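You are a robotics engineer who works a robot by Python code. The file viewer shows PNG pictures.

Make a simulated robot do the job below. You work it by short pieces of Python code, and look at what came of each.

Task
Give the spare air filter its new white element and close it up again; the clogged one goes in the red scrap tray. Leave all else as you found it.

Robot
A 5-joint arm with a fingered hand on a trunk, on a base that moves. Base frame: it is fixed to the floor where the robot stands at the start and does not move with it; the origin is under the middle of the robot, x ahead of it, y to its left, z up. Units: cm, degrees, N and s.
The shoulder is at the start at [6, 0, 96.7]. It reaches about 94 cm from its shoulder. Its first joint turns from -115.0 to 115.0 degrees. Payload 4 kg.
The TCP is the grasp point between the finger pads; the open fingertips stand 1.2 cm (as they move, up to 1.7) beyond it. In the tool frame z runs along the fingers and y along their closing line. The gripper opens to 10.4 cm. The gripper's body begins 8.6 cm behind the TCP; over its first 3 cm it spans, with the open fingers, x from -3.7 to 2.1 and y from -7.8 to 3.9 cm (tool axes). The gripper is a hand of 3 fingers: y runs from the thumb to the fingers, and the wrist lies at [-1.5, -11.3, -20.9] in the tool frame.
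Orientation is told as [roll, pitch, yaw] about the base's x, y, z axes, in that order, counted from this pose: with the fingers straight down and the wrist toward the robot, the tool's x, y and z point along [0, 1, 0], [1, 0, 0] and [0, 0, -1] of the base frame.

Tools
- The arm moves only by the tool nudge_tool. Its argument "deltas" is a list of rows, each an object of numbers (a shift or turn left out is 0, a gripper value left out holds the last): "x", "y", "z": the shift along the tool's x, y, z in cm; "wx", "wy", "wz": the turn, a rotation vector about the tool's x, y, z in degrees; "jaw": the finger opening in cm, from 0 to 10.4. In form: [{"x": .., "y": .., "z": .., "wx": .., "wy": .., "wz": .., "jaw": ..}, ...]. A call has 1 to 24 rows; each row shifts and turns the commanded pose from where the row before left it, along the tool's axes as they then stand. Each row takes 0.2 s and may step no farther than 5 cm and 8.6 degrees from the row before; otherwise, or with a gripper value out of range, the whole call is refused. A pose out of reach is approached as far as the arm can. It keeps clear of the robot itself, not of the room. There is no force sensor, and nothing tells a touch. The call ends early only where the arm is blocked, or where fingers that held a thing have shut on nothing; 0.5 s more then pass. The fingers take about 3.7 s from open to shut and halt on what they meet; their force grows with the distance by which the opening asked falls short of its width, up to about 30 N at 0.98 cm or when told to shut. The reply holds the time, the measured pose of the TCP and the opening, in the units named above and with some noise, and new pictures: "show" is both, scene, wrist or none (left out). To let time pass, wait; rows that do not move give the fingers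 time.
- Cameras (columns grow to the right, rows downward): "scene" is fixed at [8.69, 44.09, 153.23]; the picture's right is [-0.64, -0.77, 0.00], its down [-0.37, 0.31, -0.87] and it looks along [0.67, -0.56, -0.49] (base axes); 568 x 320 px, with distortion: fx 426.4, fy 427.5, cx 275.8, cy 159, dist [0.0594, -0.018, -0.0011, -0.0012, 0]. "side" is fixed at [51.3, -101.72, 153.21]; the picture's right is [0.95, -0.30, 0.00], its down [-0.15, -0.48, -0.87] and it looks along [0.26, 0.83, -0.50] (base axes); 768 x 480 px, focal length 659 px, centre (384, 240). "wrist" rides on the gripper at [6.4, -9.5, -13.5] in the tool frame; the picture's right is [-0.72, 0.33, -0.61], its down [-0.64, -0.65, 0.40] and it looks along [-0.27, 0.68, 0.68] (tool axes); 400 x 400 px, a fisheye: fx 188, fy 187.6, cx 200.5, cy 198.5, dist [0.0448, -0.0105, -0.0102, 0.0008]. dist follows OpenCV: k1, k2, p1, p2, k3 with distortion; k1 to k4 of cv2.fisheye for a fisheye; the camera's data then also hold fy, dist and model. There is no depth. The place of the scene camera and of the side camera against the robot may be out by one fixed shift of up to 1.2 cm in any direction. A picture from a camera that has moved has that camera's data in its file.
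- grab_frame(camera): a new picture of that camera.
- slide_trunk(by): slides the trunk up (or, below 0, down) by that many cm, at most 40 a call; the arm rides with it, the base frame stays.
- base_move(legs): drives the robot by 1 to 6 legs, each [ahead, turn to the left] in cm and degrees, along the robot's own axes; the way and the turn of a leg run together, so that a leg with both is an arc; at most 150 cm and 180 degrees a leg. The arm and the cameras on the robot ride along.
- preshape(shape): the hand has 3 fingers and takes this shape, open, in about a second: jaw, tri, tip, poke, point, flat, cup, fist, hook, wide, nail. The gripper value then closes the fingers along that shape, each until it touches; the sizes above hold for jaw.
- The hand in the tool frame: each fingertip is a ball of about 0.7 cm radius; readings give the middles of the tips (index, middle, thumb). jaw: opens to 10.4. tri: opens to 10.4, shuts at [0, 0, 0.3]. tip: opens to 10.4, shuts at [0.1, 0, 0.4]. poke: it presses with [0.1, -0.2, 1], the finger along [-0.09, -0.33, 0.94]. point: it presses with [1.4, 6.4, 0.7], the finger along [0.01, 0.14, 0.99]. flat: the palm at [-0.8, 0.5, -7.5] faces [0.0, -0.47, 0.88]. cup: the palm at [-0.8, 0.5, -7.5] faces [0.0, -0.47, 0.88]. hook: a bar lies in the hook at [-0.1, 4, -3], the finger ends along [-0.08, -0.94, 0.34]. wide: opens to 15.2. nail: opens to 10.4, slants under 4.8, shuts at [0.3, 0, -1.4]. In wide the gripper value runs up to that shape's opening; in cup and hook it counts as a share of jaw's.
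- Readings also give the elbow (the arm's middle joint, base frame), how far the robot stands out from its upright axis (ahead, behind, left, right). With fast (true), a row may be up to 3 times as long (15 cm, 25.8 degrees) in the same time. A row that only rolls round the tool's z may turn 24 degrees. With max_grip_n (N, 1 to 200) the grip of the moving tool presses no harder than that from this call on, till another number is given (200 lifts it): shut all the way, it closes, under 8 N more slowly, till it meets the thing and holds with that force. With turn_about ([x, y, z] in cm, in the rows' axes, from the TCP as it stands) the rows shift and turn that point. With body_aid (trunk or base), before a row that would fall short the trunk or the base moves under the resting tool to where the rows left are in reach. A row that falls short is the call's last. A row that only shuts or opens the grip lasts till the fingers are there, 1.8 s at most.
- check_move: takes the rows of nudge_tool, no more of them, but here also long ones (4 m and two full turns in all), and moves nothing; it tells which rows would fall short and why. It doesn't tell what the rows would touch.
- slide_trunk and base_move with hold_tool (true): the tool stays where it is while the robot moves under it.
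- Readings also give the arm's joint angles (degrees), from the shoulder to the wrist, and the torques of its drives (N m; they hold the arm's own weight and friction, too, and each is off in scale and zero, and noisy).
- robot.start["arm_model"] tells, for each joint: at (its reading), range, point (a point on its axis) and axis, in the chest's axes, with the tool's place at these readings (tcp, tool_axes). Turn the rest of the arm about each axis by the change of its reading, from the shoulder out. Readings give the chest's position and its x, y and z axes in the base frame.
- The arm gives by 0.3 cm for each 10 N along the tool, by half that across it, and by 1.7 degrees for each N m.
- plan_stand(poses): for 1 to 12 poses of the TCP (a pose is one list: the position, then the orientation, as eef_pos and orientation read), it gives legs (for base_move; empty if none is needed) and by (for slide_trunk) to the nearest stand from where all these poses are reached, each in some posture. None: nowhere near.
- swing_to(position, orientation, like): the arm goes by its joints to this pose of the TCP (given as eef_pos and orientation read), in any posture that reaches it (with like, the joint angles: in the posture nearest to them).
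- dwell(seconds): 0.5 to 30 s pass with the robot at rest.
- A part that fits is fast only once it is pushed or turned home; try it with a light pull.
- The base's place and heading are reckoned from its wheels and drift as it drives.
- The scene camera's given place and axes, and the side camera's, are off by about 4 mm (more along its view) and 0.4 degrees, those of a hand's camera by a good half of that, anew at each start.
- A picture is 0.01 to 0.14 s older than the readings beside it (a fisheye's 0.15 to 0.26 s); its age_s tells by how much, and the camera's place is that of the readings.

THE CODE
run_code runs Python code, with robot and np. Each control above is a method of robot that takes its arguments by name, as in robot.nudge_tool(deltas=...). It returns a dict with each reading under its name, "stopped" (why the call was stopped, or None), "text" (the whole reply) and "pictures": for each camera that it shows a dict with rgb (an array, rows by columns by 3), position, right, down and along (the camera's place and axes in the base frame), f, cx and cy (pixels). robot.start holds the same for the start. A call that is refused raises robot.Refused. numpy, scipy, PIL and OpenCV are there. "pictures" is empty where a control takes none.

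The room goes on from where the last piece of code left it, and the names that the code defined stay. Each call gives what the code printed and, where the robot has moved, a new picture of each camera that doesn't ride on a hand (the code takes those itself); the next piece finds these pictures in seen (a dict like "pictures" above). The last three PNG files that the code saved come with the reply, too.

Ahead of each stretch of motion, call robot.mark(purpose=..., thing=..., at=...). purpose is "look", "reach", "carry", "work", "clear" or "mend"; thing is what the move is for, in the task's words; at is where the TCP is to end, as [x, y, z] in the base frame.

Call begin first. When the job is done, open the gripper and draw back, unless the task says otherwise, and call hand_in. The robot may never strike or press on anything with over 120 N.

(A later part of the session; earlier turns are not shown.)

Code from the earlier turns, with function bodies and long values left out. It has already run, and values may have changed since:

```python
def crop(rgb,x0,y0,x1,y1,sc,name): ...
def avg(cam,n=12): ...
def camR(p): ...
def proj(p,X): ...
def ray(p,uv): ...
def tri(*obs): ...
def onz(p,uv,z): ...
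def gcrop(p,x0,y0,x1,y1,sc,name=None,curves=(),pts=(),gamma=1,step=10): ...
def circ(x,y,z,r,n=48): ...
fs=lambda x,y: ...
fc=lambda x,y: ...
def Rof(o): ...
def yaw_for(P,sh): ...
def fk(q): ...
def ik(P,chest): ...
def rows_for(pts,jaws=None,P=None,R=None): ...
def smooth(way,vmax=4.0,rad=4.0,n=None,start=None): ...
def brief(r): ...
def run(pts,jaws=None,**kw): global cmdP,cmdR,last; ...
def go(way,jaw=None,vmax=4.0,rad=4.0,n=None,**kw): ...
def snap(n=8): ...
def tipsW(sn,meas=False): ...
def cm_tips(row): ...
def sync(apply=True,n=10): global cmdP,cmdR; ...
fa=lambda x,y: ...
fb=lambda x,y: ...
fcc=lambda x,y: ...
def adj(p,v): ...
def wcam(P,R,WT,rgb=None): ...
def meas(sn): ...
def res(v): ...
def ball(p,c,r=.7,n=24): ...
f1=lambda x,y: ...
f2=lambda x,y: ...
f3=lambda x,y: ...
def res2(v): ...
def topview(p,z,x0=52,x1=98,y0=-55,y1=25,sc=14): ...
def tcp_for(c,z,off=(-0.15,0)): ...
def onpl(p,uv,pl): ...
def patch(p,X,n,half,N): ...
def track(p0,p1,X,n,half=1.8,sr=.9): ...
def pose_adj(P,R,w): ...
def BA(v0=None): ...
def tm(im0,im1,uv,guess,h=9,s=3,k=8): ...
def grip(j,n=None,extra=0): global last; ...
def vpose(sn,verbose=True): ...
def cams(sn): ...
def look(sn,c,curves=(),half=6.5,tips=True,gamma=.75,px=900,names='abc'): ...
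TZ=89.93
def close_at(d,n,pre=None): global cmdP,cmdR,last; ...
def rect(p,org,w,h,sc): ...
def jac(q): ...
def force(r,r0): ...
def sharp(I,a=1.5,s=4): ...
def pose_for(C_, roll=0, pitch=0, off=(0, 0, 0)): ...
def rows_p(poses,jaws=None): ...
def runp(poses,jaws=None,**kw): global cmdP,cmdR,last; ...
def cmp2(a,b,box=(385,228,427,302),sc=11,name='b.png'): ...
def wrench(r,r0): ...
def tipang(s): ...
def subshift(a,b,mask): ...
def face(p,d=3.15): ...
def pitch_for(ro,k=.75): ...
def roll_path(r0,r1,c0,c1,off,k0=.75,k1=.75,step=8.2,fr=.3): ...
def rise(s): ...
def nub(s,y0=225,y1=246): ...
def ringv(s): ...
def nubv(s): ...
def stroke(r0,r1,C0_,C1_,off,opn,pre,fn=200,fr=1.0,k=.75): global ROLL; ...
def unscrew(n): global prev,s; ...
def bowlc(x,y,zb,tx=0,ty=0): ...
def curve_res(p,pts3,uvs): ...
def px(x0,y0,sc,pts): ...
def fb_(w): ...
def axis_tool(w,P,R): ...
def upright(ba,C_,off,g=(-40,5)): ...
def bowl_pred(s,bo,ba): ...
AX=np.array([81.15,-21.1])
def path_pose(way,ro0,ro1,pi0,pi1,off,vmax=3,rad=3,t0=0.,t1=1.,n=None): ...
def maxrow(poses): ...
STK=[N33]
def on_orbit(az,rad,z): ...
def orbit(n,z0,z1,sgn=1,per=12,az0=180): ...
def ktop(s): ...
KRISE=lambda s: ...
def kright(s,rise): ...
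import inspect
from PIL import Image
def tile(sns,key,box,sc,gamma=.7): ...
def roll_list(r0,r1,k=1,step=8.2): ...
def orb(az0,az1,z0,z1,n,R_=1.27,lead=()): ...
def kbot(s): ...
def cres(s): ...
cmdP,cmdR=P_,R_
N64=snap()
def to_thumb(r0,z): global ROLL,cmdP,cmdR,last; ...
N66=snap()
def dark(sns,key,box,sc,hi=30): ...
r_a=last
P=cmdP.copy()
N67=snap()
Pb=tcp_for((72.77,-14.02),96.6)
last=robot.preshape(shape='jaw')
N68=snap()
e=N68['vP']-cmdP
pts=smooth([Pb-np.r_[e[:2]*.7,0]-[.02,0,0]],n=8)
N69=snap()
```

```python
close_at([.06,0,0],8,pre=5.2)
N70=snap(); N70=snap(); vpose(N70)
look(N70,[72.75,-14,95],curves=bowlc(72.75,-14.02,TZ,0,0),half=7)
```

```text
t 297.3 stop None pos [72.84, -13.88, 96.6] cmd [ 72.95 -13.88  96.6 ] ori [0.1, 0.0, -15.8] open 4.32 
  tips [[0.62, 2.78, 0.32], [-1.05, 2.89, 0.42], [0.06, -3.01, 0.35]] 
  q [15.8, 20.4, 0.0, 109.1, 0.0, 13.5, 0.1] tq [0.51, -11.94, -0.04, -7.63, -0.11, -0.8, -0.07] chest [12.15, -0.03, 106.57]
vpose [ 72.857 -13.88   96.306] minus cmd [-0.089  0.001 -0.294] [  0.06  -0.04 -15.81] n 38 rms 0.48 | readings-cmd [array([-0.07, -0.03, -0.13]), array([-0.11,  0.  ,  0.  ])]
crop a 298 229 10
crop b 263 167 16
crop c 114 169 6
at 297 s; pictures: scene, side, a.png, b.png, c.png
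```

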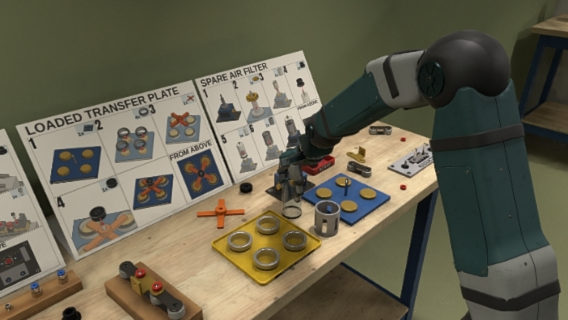

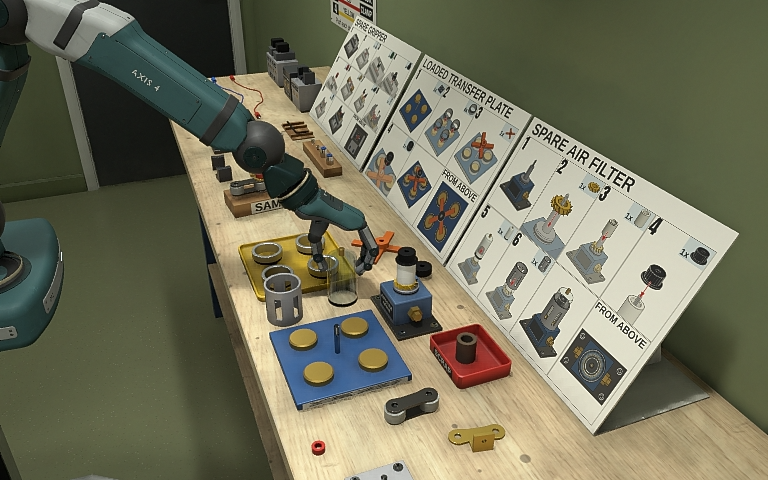

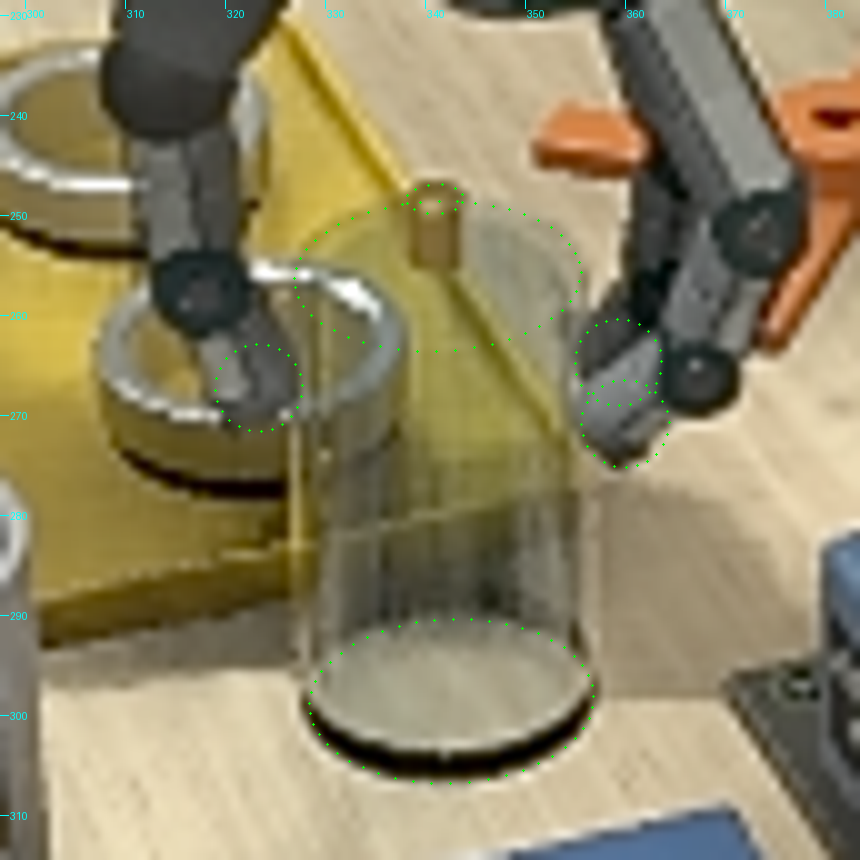

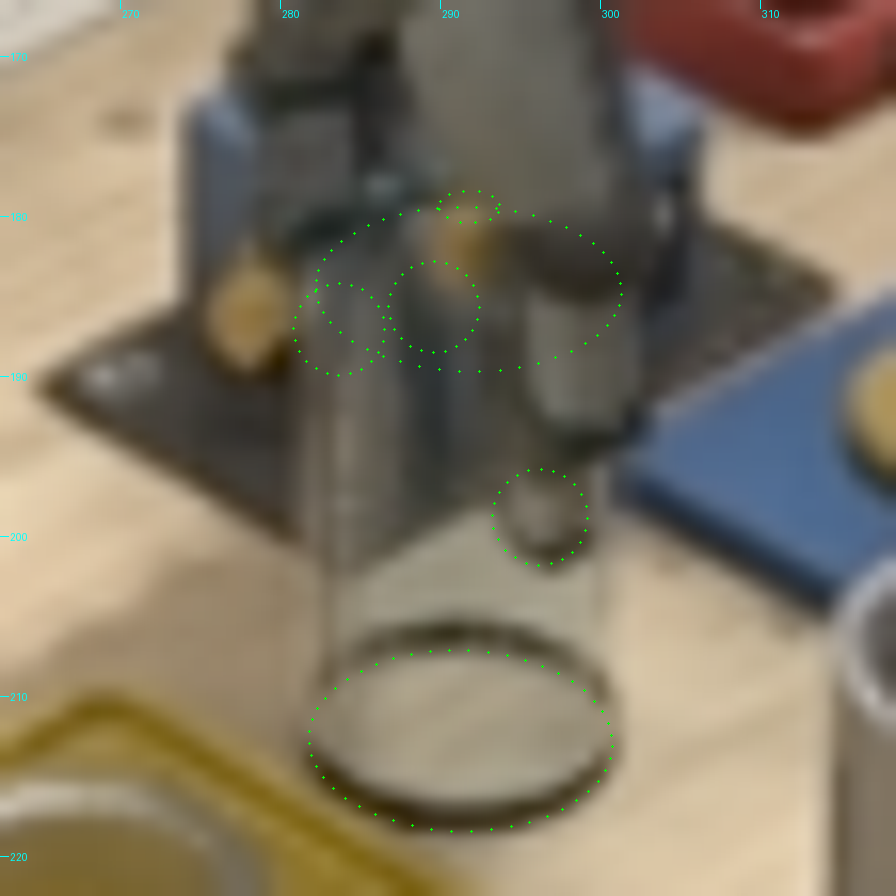

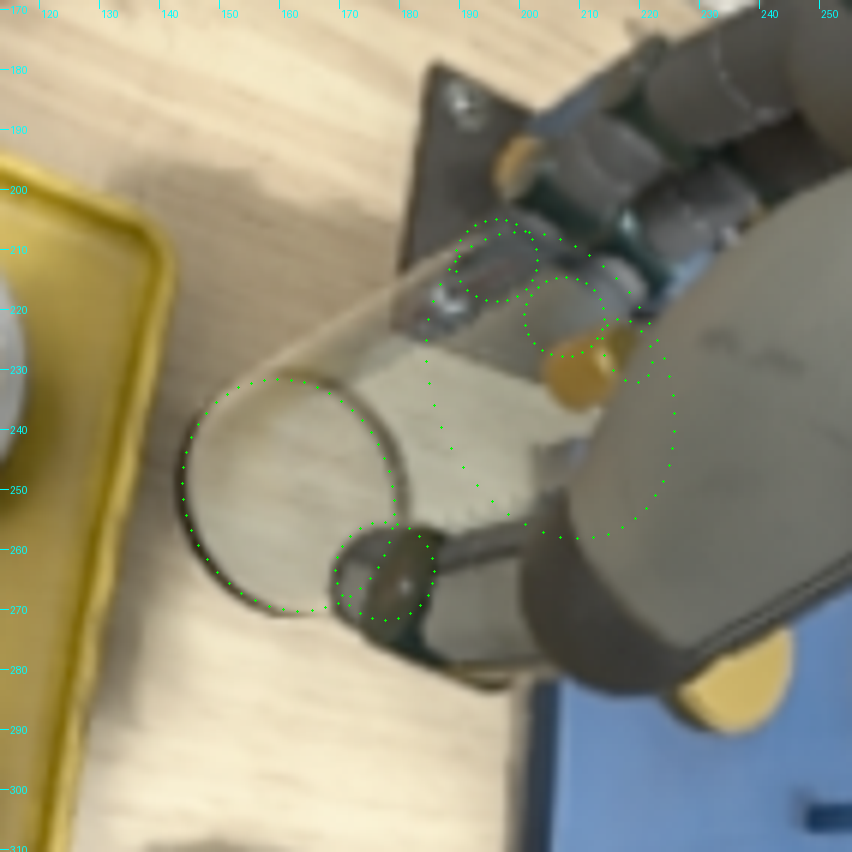

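```python
robot.mark(purpose="carry",thing="air filter's clear bowl",at=[81.33,-20.99,102.1])
go([[cmdP[0],cmdP[1],110.8],[81.33,-20.99,110.8],[81.33,-20.99,109.2]],vmax=2.6,rad=[5.5,2.0])
N71=snap(); N71=snap(); vpose(N71)
bt=N70['vR'].T@(np.array([72.73,-14.05,TZ])-N70['vP']); bc=N71['vP']+N71['vR']@bt; print(bc)
axl=np.array([[AX[0],AX[1],z] for z in np.arange(95,113,.4)])
look(N71,[AX[0],AX[1],104],curves=bowlc(*bc)+[axl],half=9,tips=False)
```

```text
t 300.2 stop None pos [81.42, -20.96, 109.18] cmd [ 81.33 -20.99 109.2 ] ori [-0.2, -0.1, -19.5] open 4.26 
  tips [[0.59, 2.72, 0.41], [-1.05, 2.78, 0.41], [-0.05, -3.04, 0.35]] 
  q [19.7, 29.3, 0.0, 73.6, 0.0, 40.0, -0.3] tq [0.28, -16.01, -0.14, -8.49, -0.11, -0.85, -0.02] chest [12.16, -0.03, 106.57]
vpose [ 81.341 -21.024 108.971] minus cmd [ 0.011 -0.034 -0.229] [ -0.12  -0.03 -19.48] n 46 rms 0.47 | readings-cmd [array([ 0.12,  0.08, -0.13]), array([ 0.09,  0.03, -0.02])]
[ 81.19654555 -21.2038367  102.59530454]
crop a 346 177 7
crop b 255 106 12
crop c 89 170 5
at 300 s; pictures: scene, side, a.png, b.png, c.png
```

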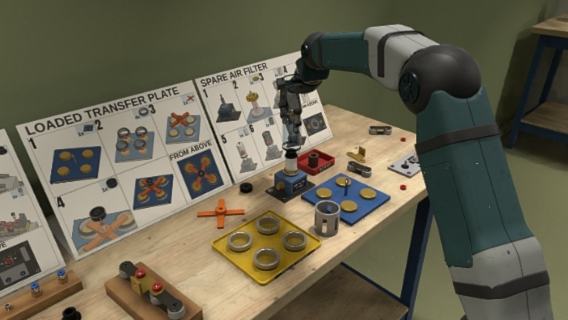

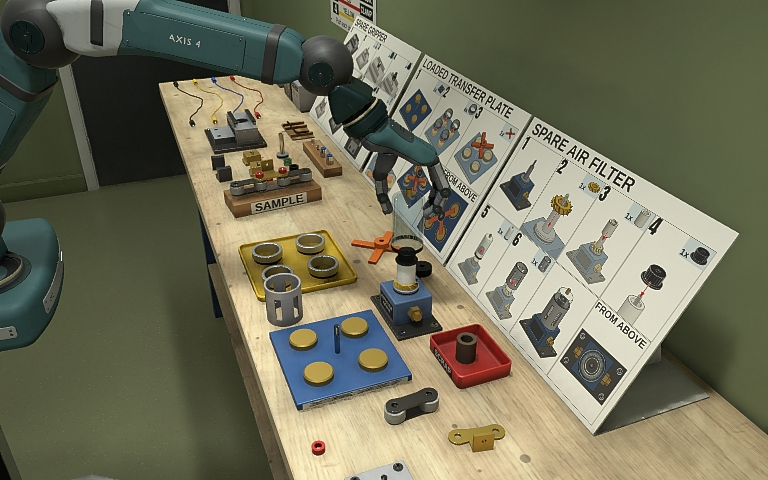

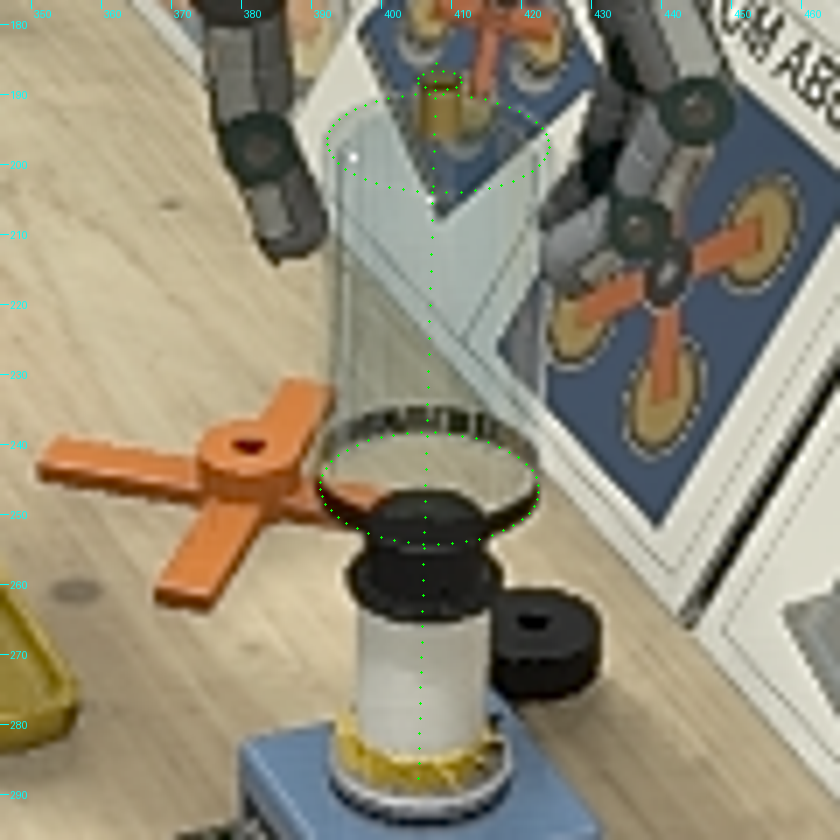

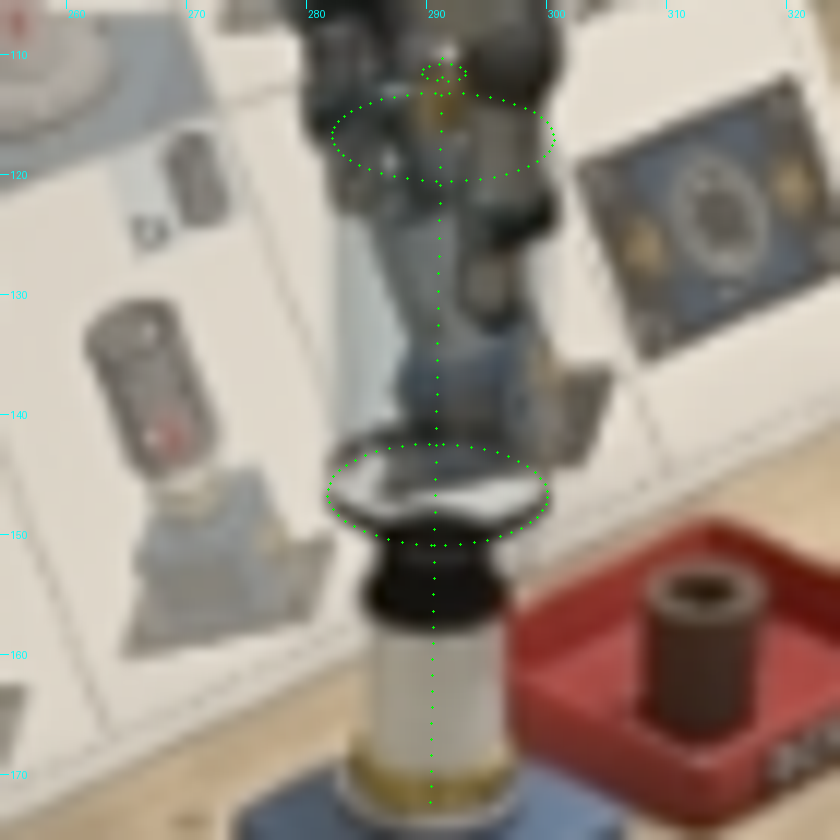

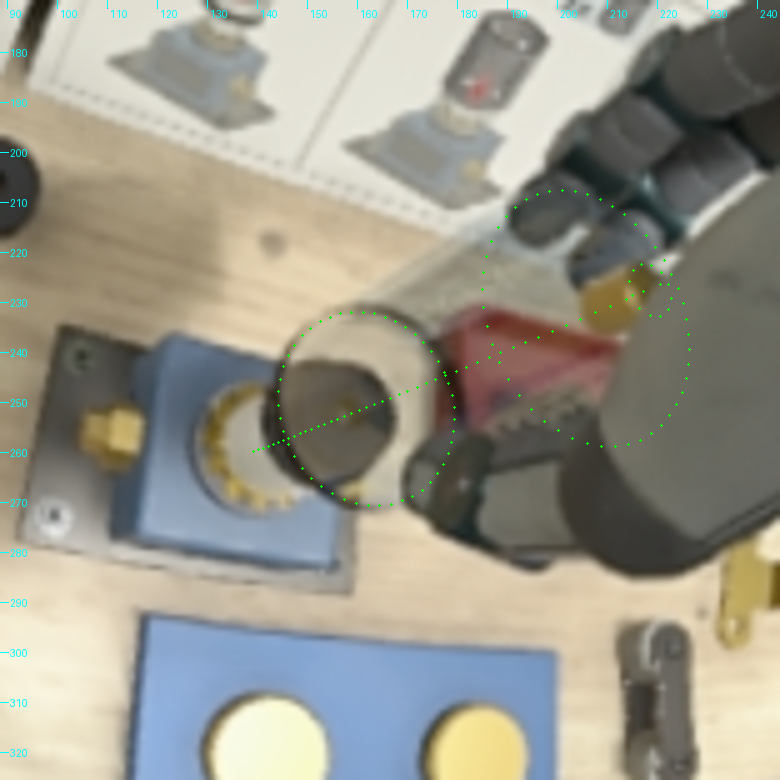

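```python
P=np.array([81.28,-20.92,0])
run([P+[.02,-.03,108.9],P+[0,0,108.3],P+[0,0,107.4],P+[0,0,106.4],P+[0,0,105.4],P+[0,0,104.5],P+[0,0,103.9],P+[0,0,103.6]])
N72=snap(); N72=snap(); vpose(N72)
bc=N72['vP']+N72['vR']@bt; print(bc,wrench(N72['r'],N71['r']))
look(N72,[AX[0],AX[1],97],curves=bowlc(*bc)+[axl],half=4.5,tips=False)
```

```text
t 302.1 stop None pos [81.12, -20.85, 103.49] cmd [ 81.28 -20.92 103.6 ] ori [-0.1, -0.2, -19.6] open 4.21 
  tips [[0.59, 2.72, 0.41], [-1.05, 2.78, 0.41], [-0.05, -3.04, 0.35]] 
  q [19.7, 30.8, 0.0, 80.5, 0.0, 31.6, -0.2] tq [0.61, -15.6, -0.06, -8.59, -0.09, -0.81, -0.11] chest [12.16, -0.03, 106.57]
vpose [ 81.191 -20.944 103.572] minus cmd [-0.089 -0.024 -0.028] [ -0.15  -0.17 -19.47] n 41 rms 0.48 | readings-cmd [array([-0.  ,  0.09, -0.03]), array([-0.16,  0.07, -0.11])]
[ 81.05973061 -21.13190382  97.19654215] [ 0.04 -0.67 -0.37  0.    0.03  0.08]
crop a 376 247 15
crop b 273 148 26
crop c 125 214 12
at 302 s; pictures: scene, side, a.png, b.png, c.png
```

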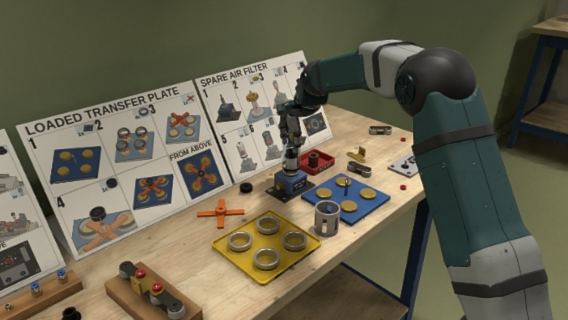

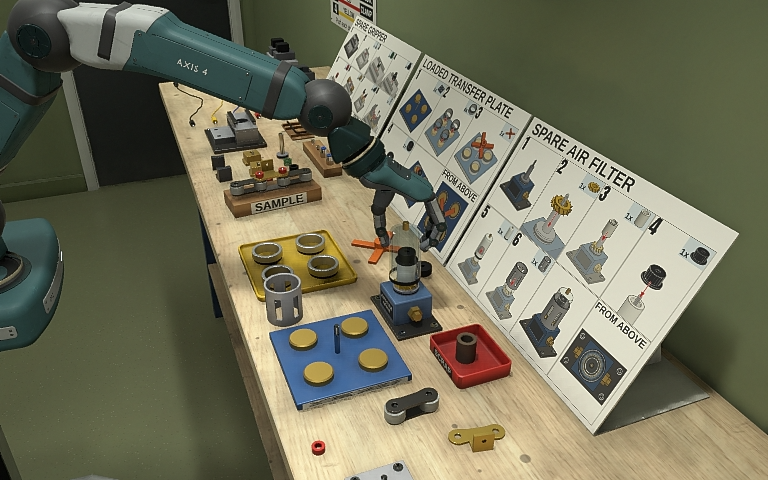

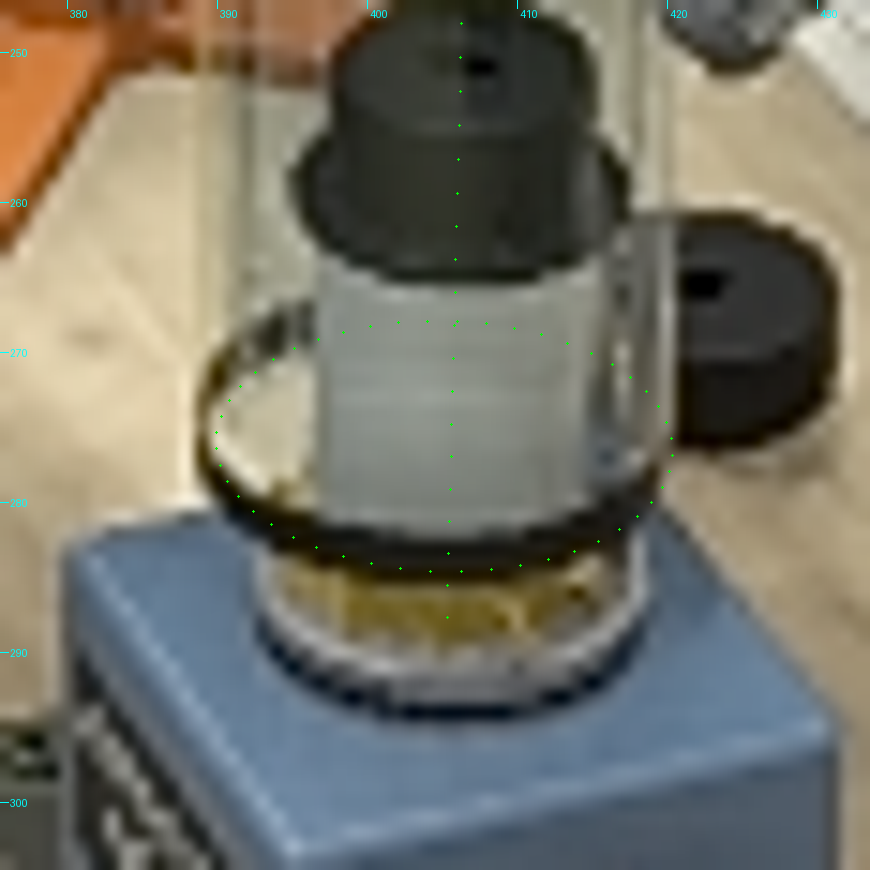

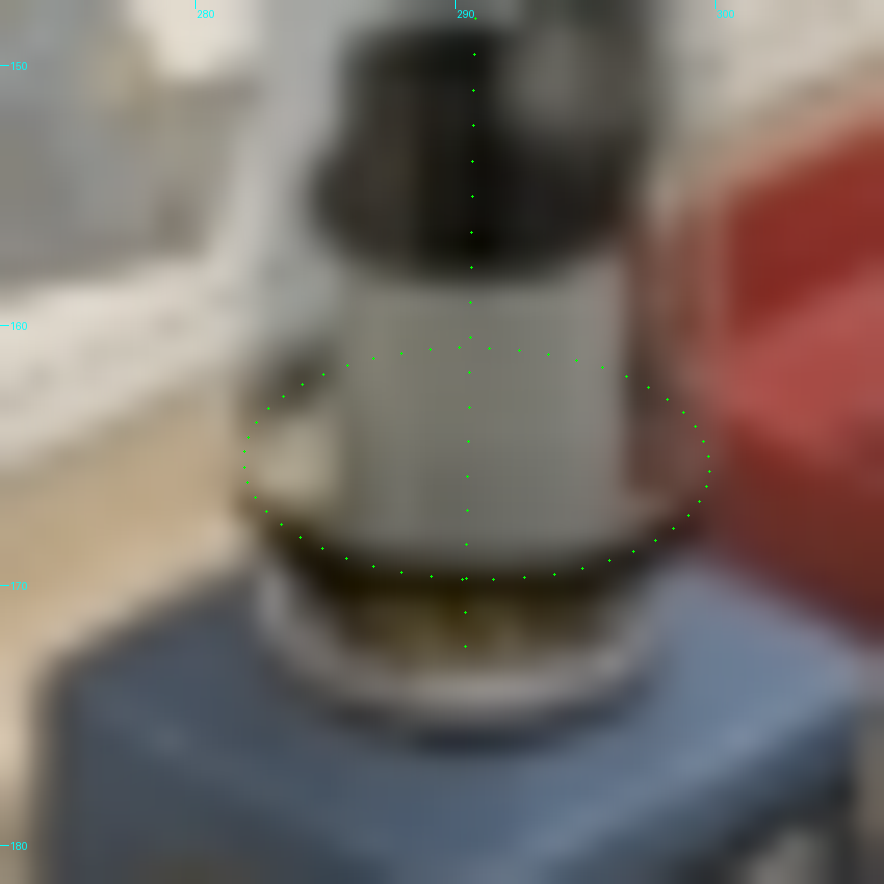

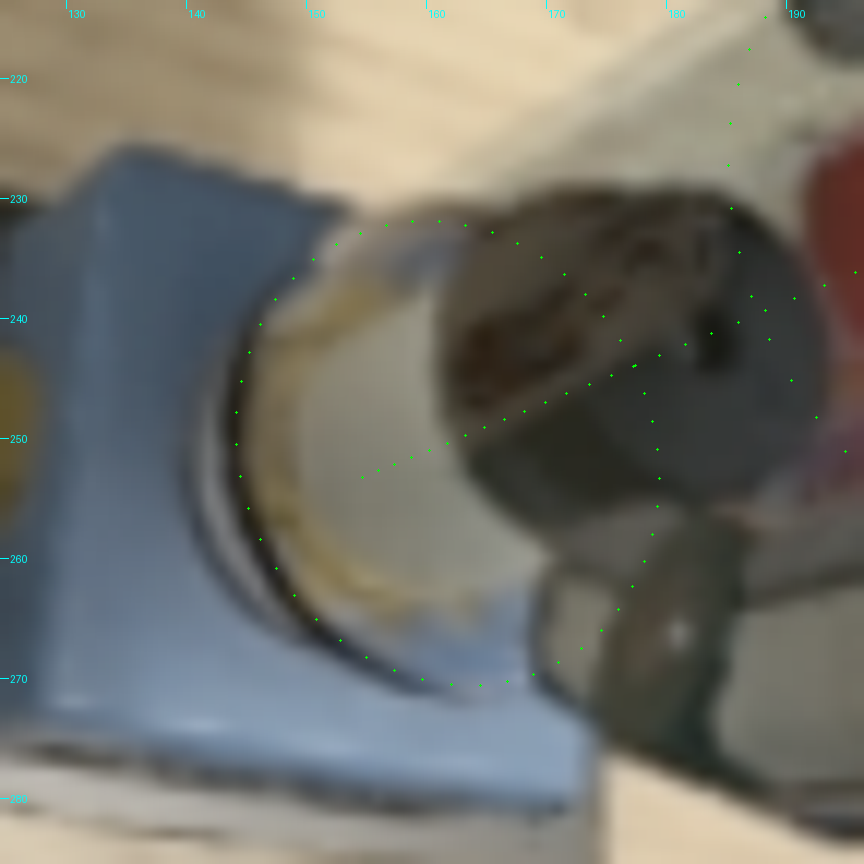

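```python
P=cmdP+[.15,-.02,0]; P[2]=0
run([P+[-.04,0,103.45],P+[0,0,103.15],P+[0,0,102.8],P+[0,0,102.45],P+[0,0,102.15],P+[0,0,102.0]])
N73=snap(); N73=snap(); vpose(N73)
bc=N73['vP']+N73['vR']@bt; print(bc,wrench(N73['r'],N72['r']),'nub',nubv(N73))
look(N73,[AX[0],AX[1],100],curves=bowlc(AX[0],AX[1],95.43),half=7,tips=False)
```

```text
t 303.5 stop None pos [81.41, -20.95, 102.07] cmd [ 81.43 -20.94 102.  ] ori [-0.2, -0.1, -19.5] open 4.21 
  tips [[0.59, 2.72, 0.41], [-1.05, 2.78, 0.41], [-0.05, -3.04, 0.35]] 
  q [19.7, 32.0, 0.0, 81.2, 0.0, 29.7, -0.2] tq [0.63, -15.09, -0.24, -7.69, -0.12, -0.48, -0.05] chest [12.15, -0.02, 106.58]
vpose [ 81.342 -20.998 102.002] minus cmd [-0.088 -0.058  0.002] [ -0.14  -0.19 -19.47] n 41 rms 0.46 | readings-cmd [array([-0.09,  0.05, -0.02]), array([-0.02, -0.01,  0.07])]
[ 81.21233257 -21.18647167  95.62656028] [-1.16  0.5  -0.83  0.   -0.02 -0.09] nub 238.7
crop a 360 215 10
crop b 264 129 17
crop c 112 174 6
at 303 s; pictures: scene, side, a.png, b.png, c.png
```

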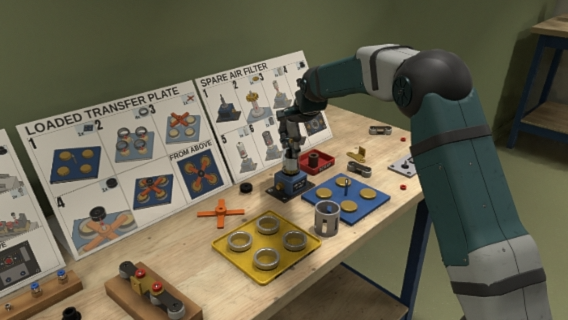

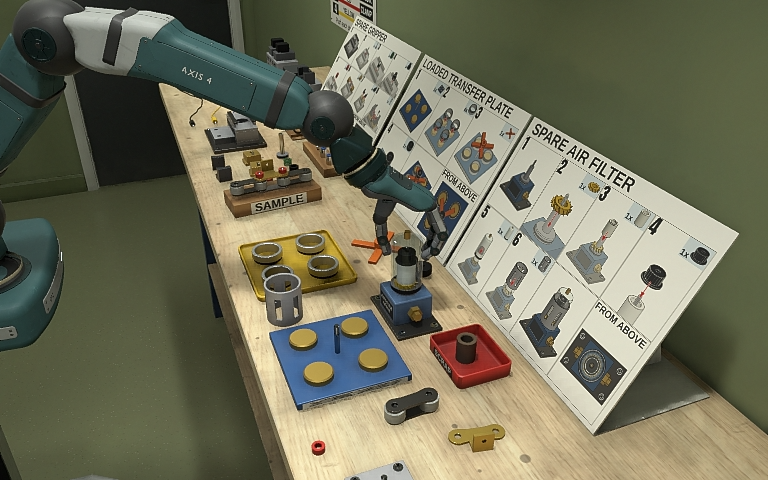

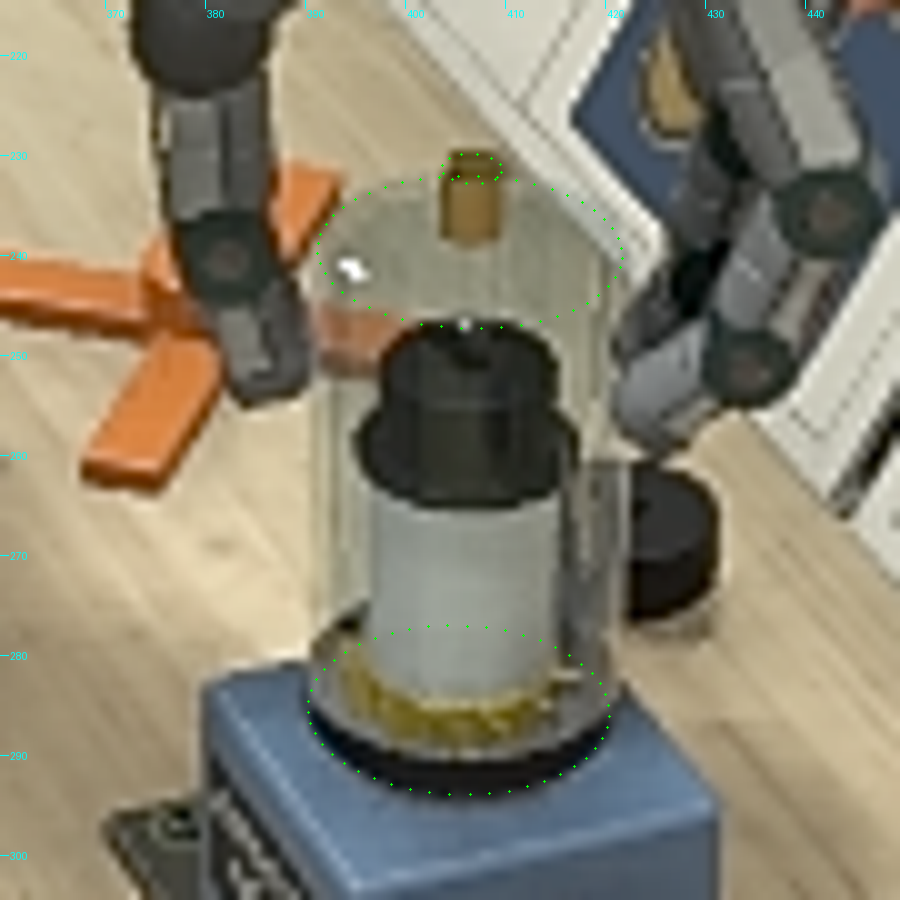

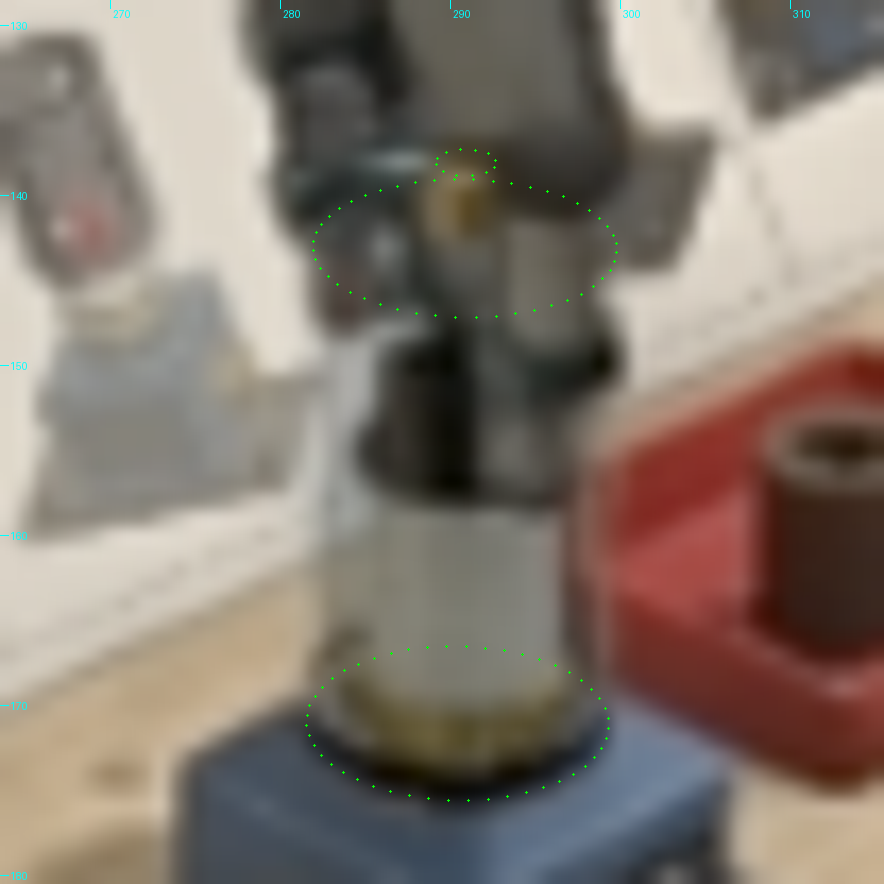

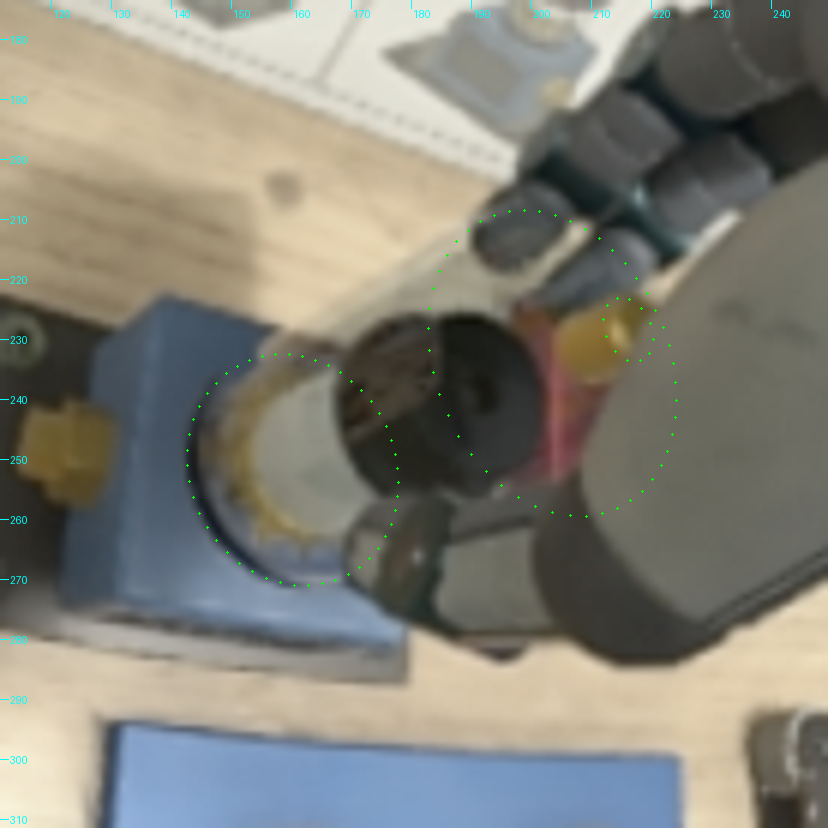

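```python
ob=np.array([-.2,-.08,.38]); c0=cmdP+cmdR@ob; print(c0)
c1=c0+[-.03,.03,-.15]
ps=[pose_for(c0+[-.02,.02,-.12],0,0,ob)]+roll_path(0,26,c0+[-.02,.02,-.12],c1,ob,1,1,fr=1); print(maxrow(ps))
robot.mark(purpose="work",thing="air filter's clear bowl",at=[float(x) for x in pose_for(c1,56,pitch_for(56,1),ob)[0]])
runp(ps); ROLL=26
N74=snap(); N74=snap(); vpose(N74); print(wrench(N74['r'],N72['r']),'nub',nubv(N74),tipang(N73),tipang(N74))
look(N74,[AX[0],AX[1],100],curves=bowlc(AX[0],AX[1],95.43),half=7,tips=False)
```

```text
[ 81.2876204  -21.10164173 101.62      ]
(6, np.float64(0.12), np.float64(6.82))
t 304.9 stop None pos [81.19, -21.11, 102.01] cmd [ 81.37 -21.06 101.89] ori [16.1, -0.2, -40.9] open 4.21 
  tips [[0.65, 2.81, 0.39], [-1.13, 2.72, 0.42], [-0.13, -3.04, 0.31]] 
  q [21.0, 29.6, 0.0, 87.2, 0.0, 23.1, 25.5] tq [0.71, -12.95, -0.11, -6.58, -0.12, -0.07, -0.1] chest [12.13, -0.01, 106.57]
vpose [ 81.306 -21.063 101.748] minus cmd [-0.067 -0.002 -0.143] [ 14.29  -0.22 -38.9 ] n 35 rms 1.06 | readings-cmd [array([-0.13,  0.1 ,  0.05]), array([-0.18, -0.05,  0.12])]
[-0.96  0.36 -3.79  0.02  0.01 -0.12] nub 239.02 (array([ -4.9, -36.4, 158.3]), array([2.96, 3.06, 2.89]), array([101.59, 101.6 , 101.65])) (array([-24.4, -57.5, 137.3]), array([3.03, 2.94, 2.95]), array([101.56, 101.04, 101.4 ]))
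crop a 360 215 10
crop b 264 129 17
crop c 117 175 6
at 305 s; pictures: scene, side, a.png, b.png, c.png
```

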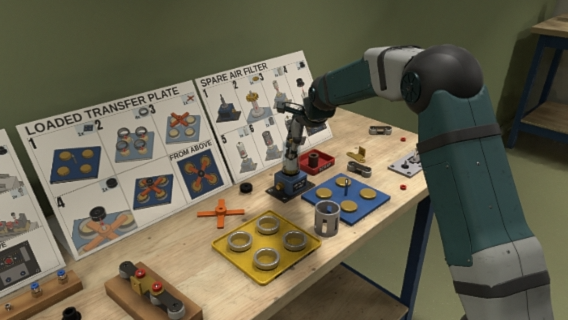

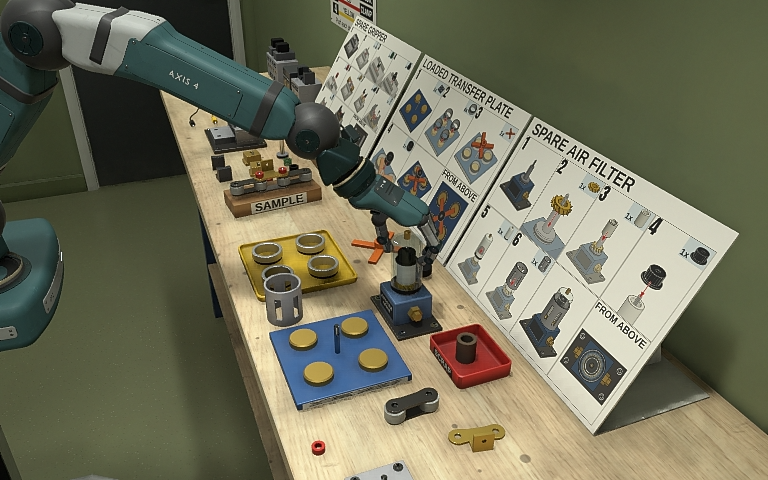

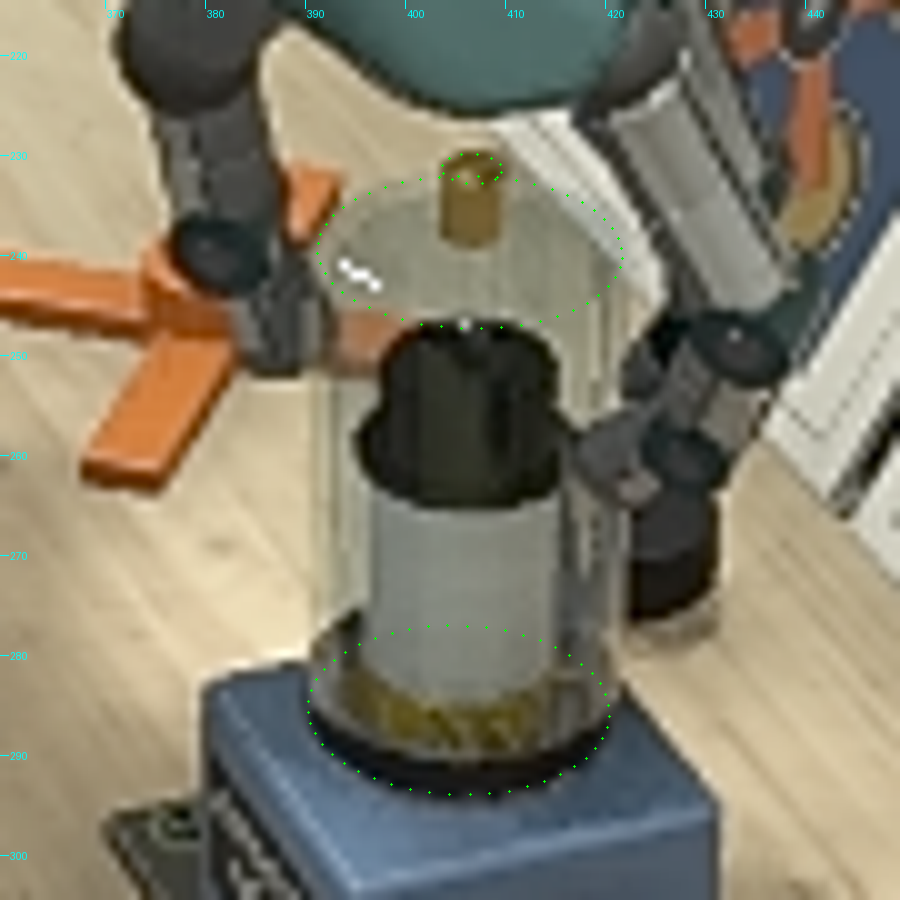

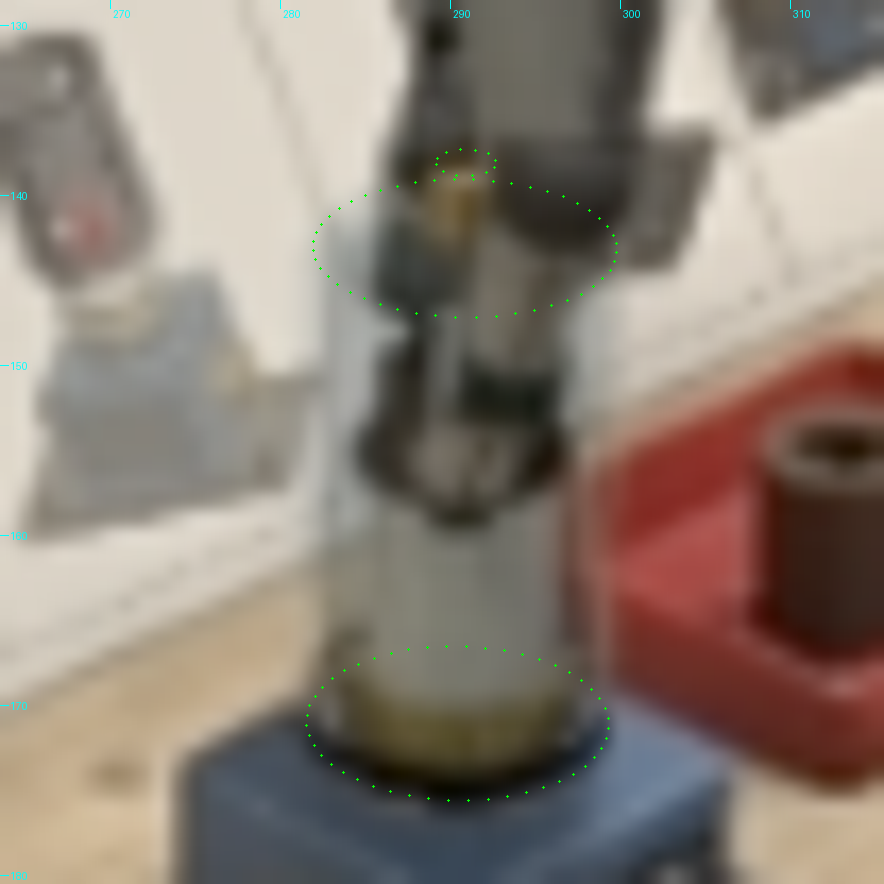

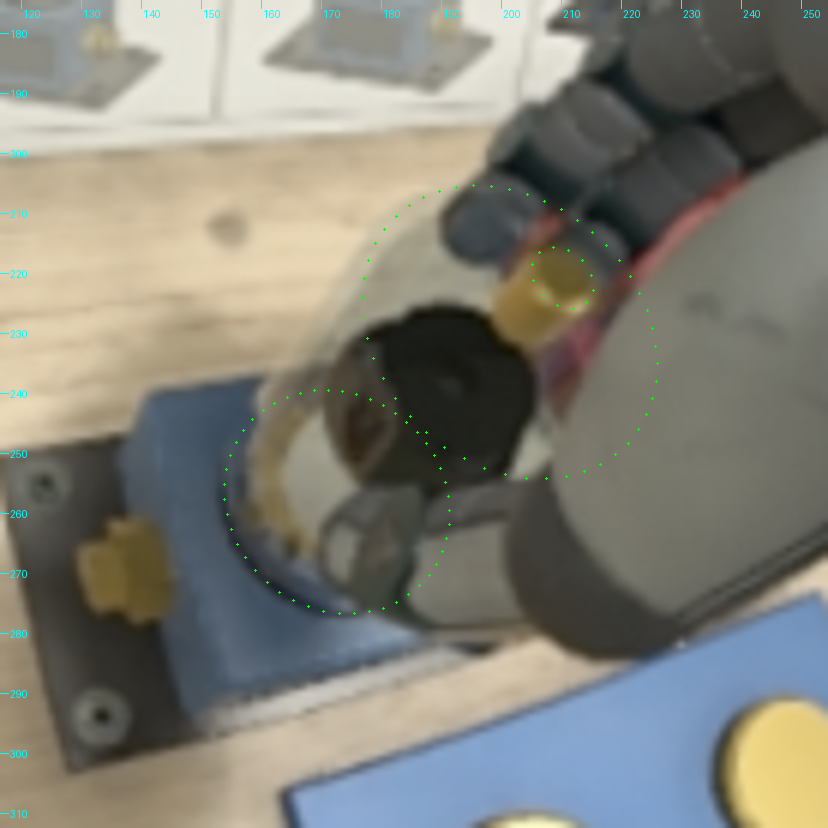

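```python
runp(roll_path(26,58,c1,c1+[-.03,0,-.03],ob,1,1,fr=1)); ROLL=58
N75=snap(); N75=snap(); vpose(N75); print(wrench(N75['r'],N72['r']),'nub',nubv(N75),tipang(N75))
look(N75,[AX[0],AX[1],100],curves=bowlc(AX[0],AX[1],95.43),half=7,tips=False)
Sx,Cx,Wx=cams(N70)
print('card foot',onz(Sx,(595,433),TZ),onz(Sx,(447,266),TZ))
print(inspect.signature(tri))
```

```text
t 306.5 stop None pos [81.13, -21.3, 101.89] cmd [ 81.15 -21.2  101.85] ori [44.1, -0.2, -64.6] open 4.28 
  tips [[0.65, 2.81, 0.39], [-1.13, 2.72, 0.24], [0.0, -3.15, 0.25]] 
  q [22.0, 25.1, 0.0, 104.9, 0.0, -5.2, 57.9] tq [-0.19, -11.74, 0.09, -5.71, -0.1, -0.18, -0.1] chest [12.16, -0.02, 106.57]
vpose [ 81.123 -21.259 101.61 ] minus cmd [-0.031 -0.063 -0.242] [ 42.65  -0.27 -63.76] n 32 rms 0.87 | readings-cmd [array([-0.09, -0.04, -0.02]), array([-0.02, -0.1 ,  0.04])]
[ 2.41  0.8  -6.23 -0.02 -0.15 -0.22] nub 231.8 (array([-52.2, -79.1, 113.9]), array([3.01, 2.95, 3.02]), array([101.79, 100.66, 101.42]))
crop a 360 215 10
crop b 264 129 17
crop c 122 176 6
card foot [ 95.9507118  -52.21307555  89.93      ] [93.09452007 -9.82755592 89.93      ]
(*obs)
at 307 s; pictures: scene, side, a.png, b.png, c.png
```

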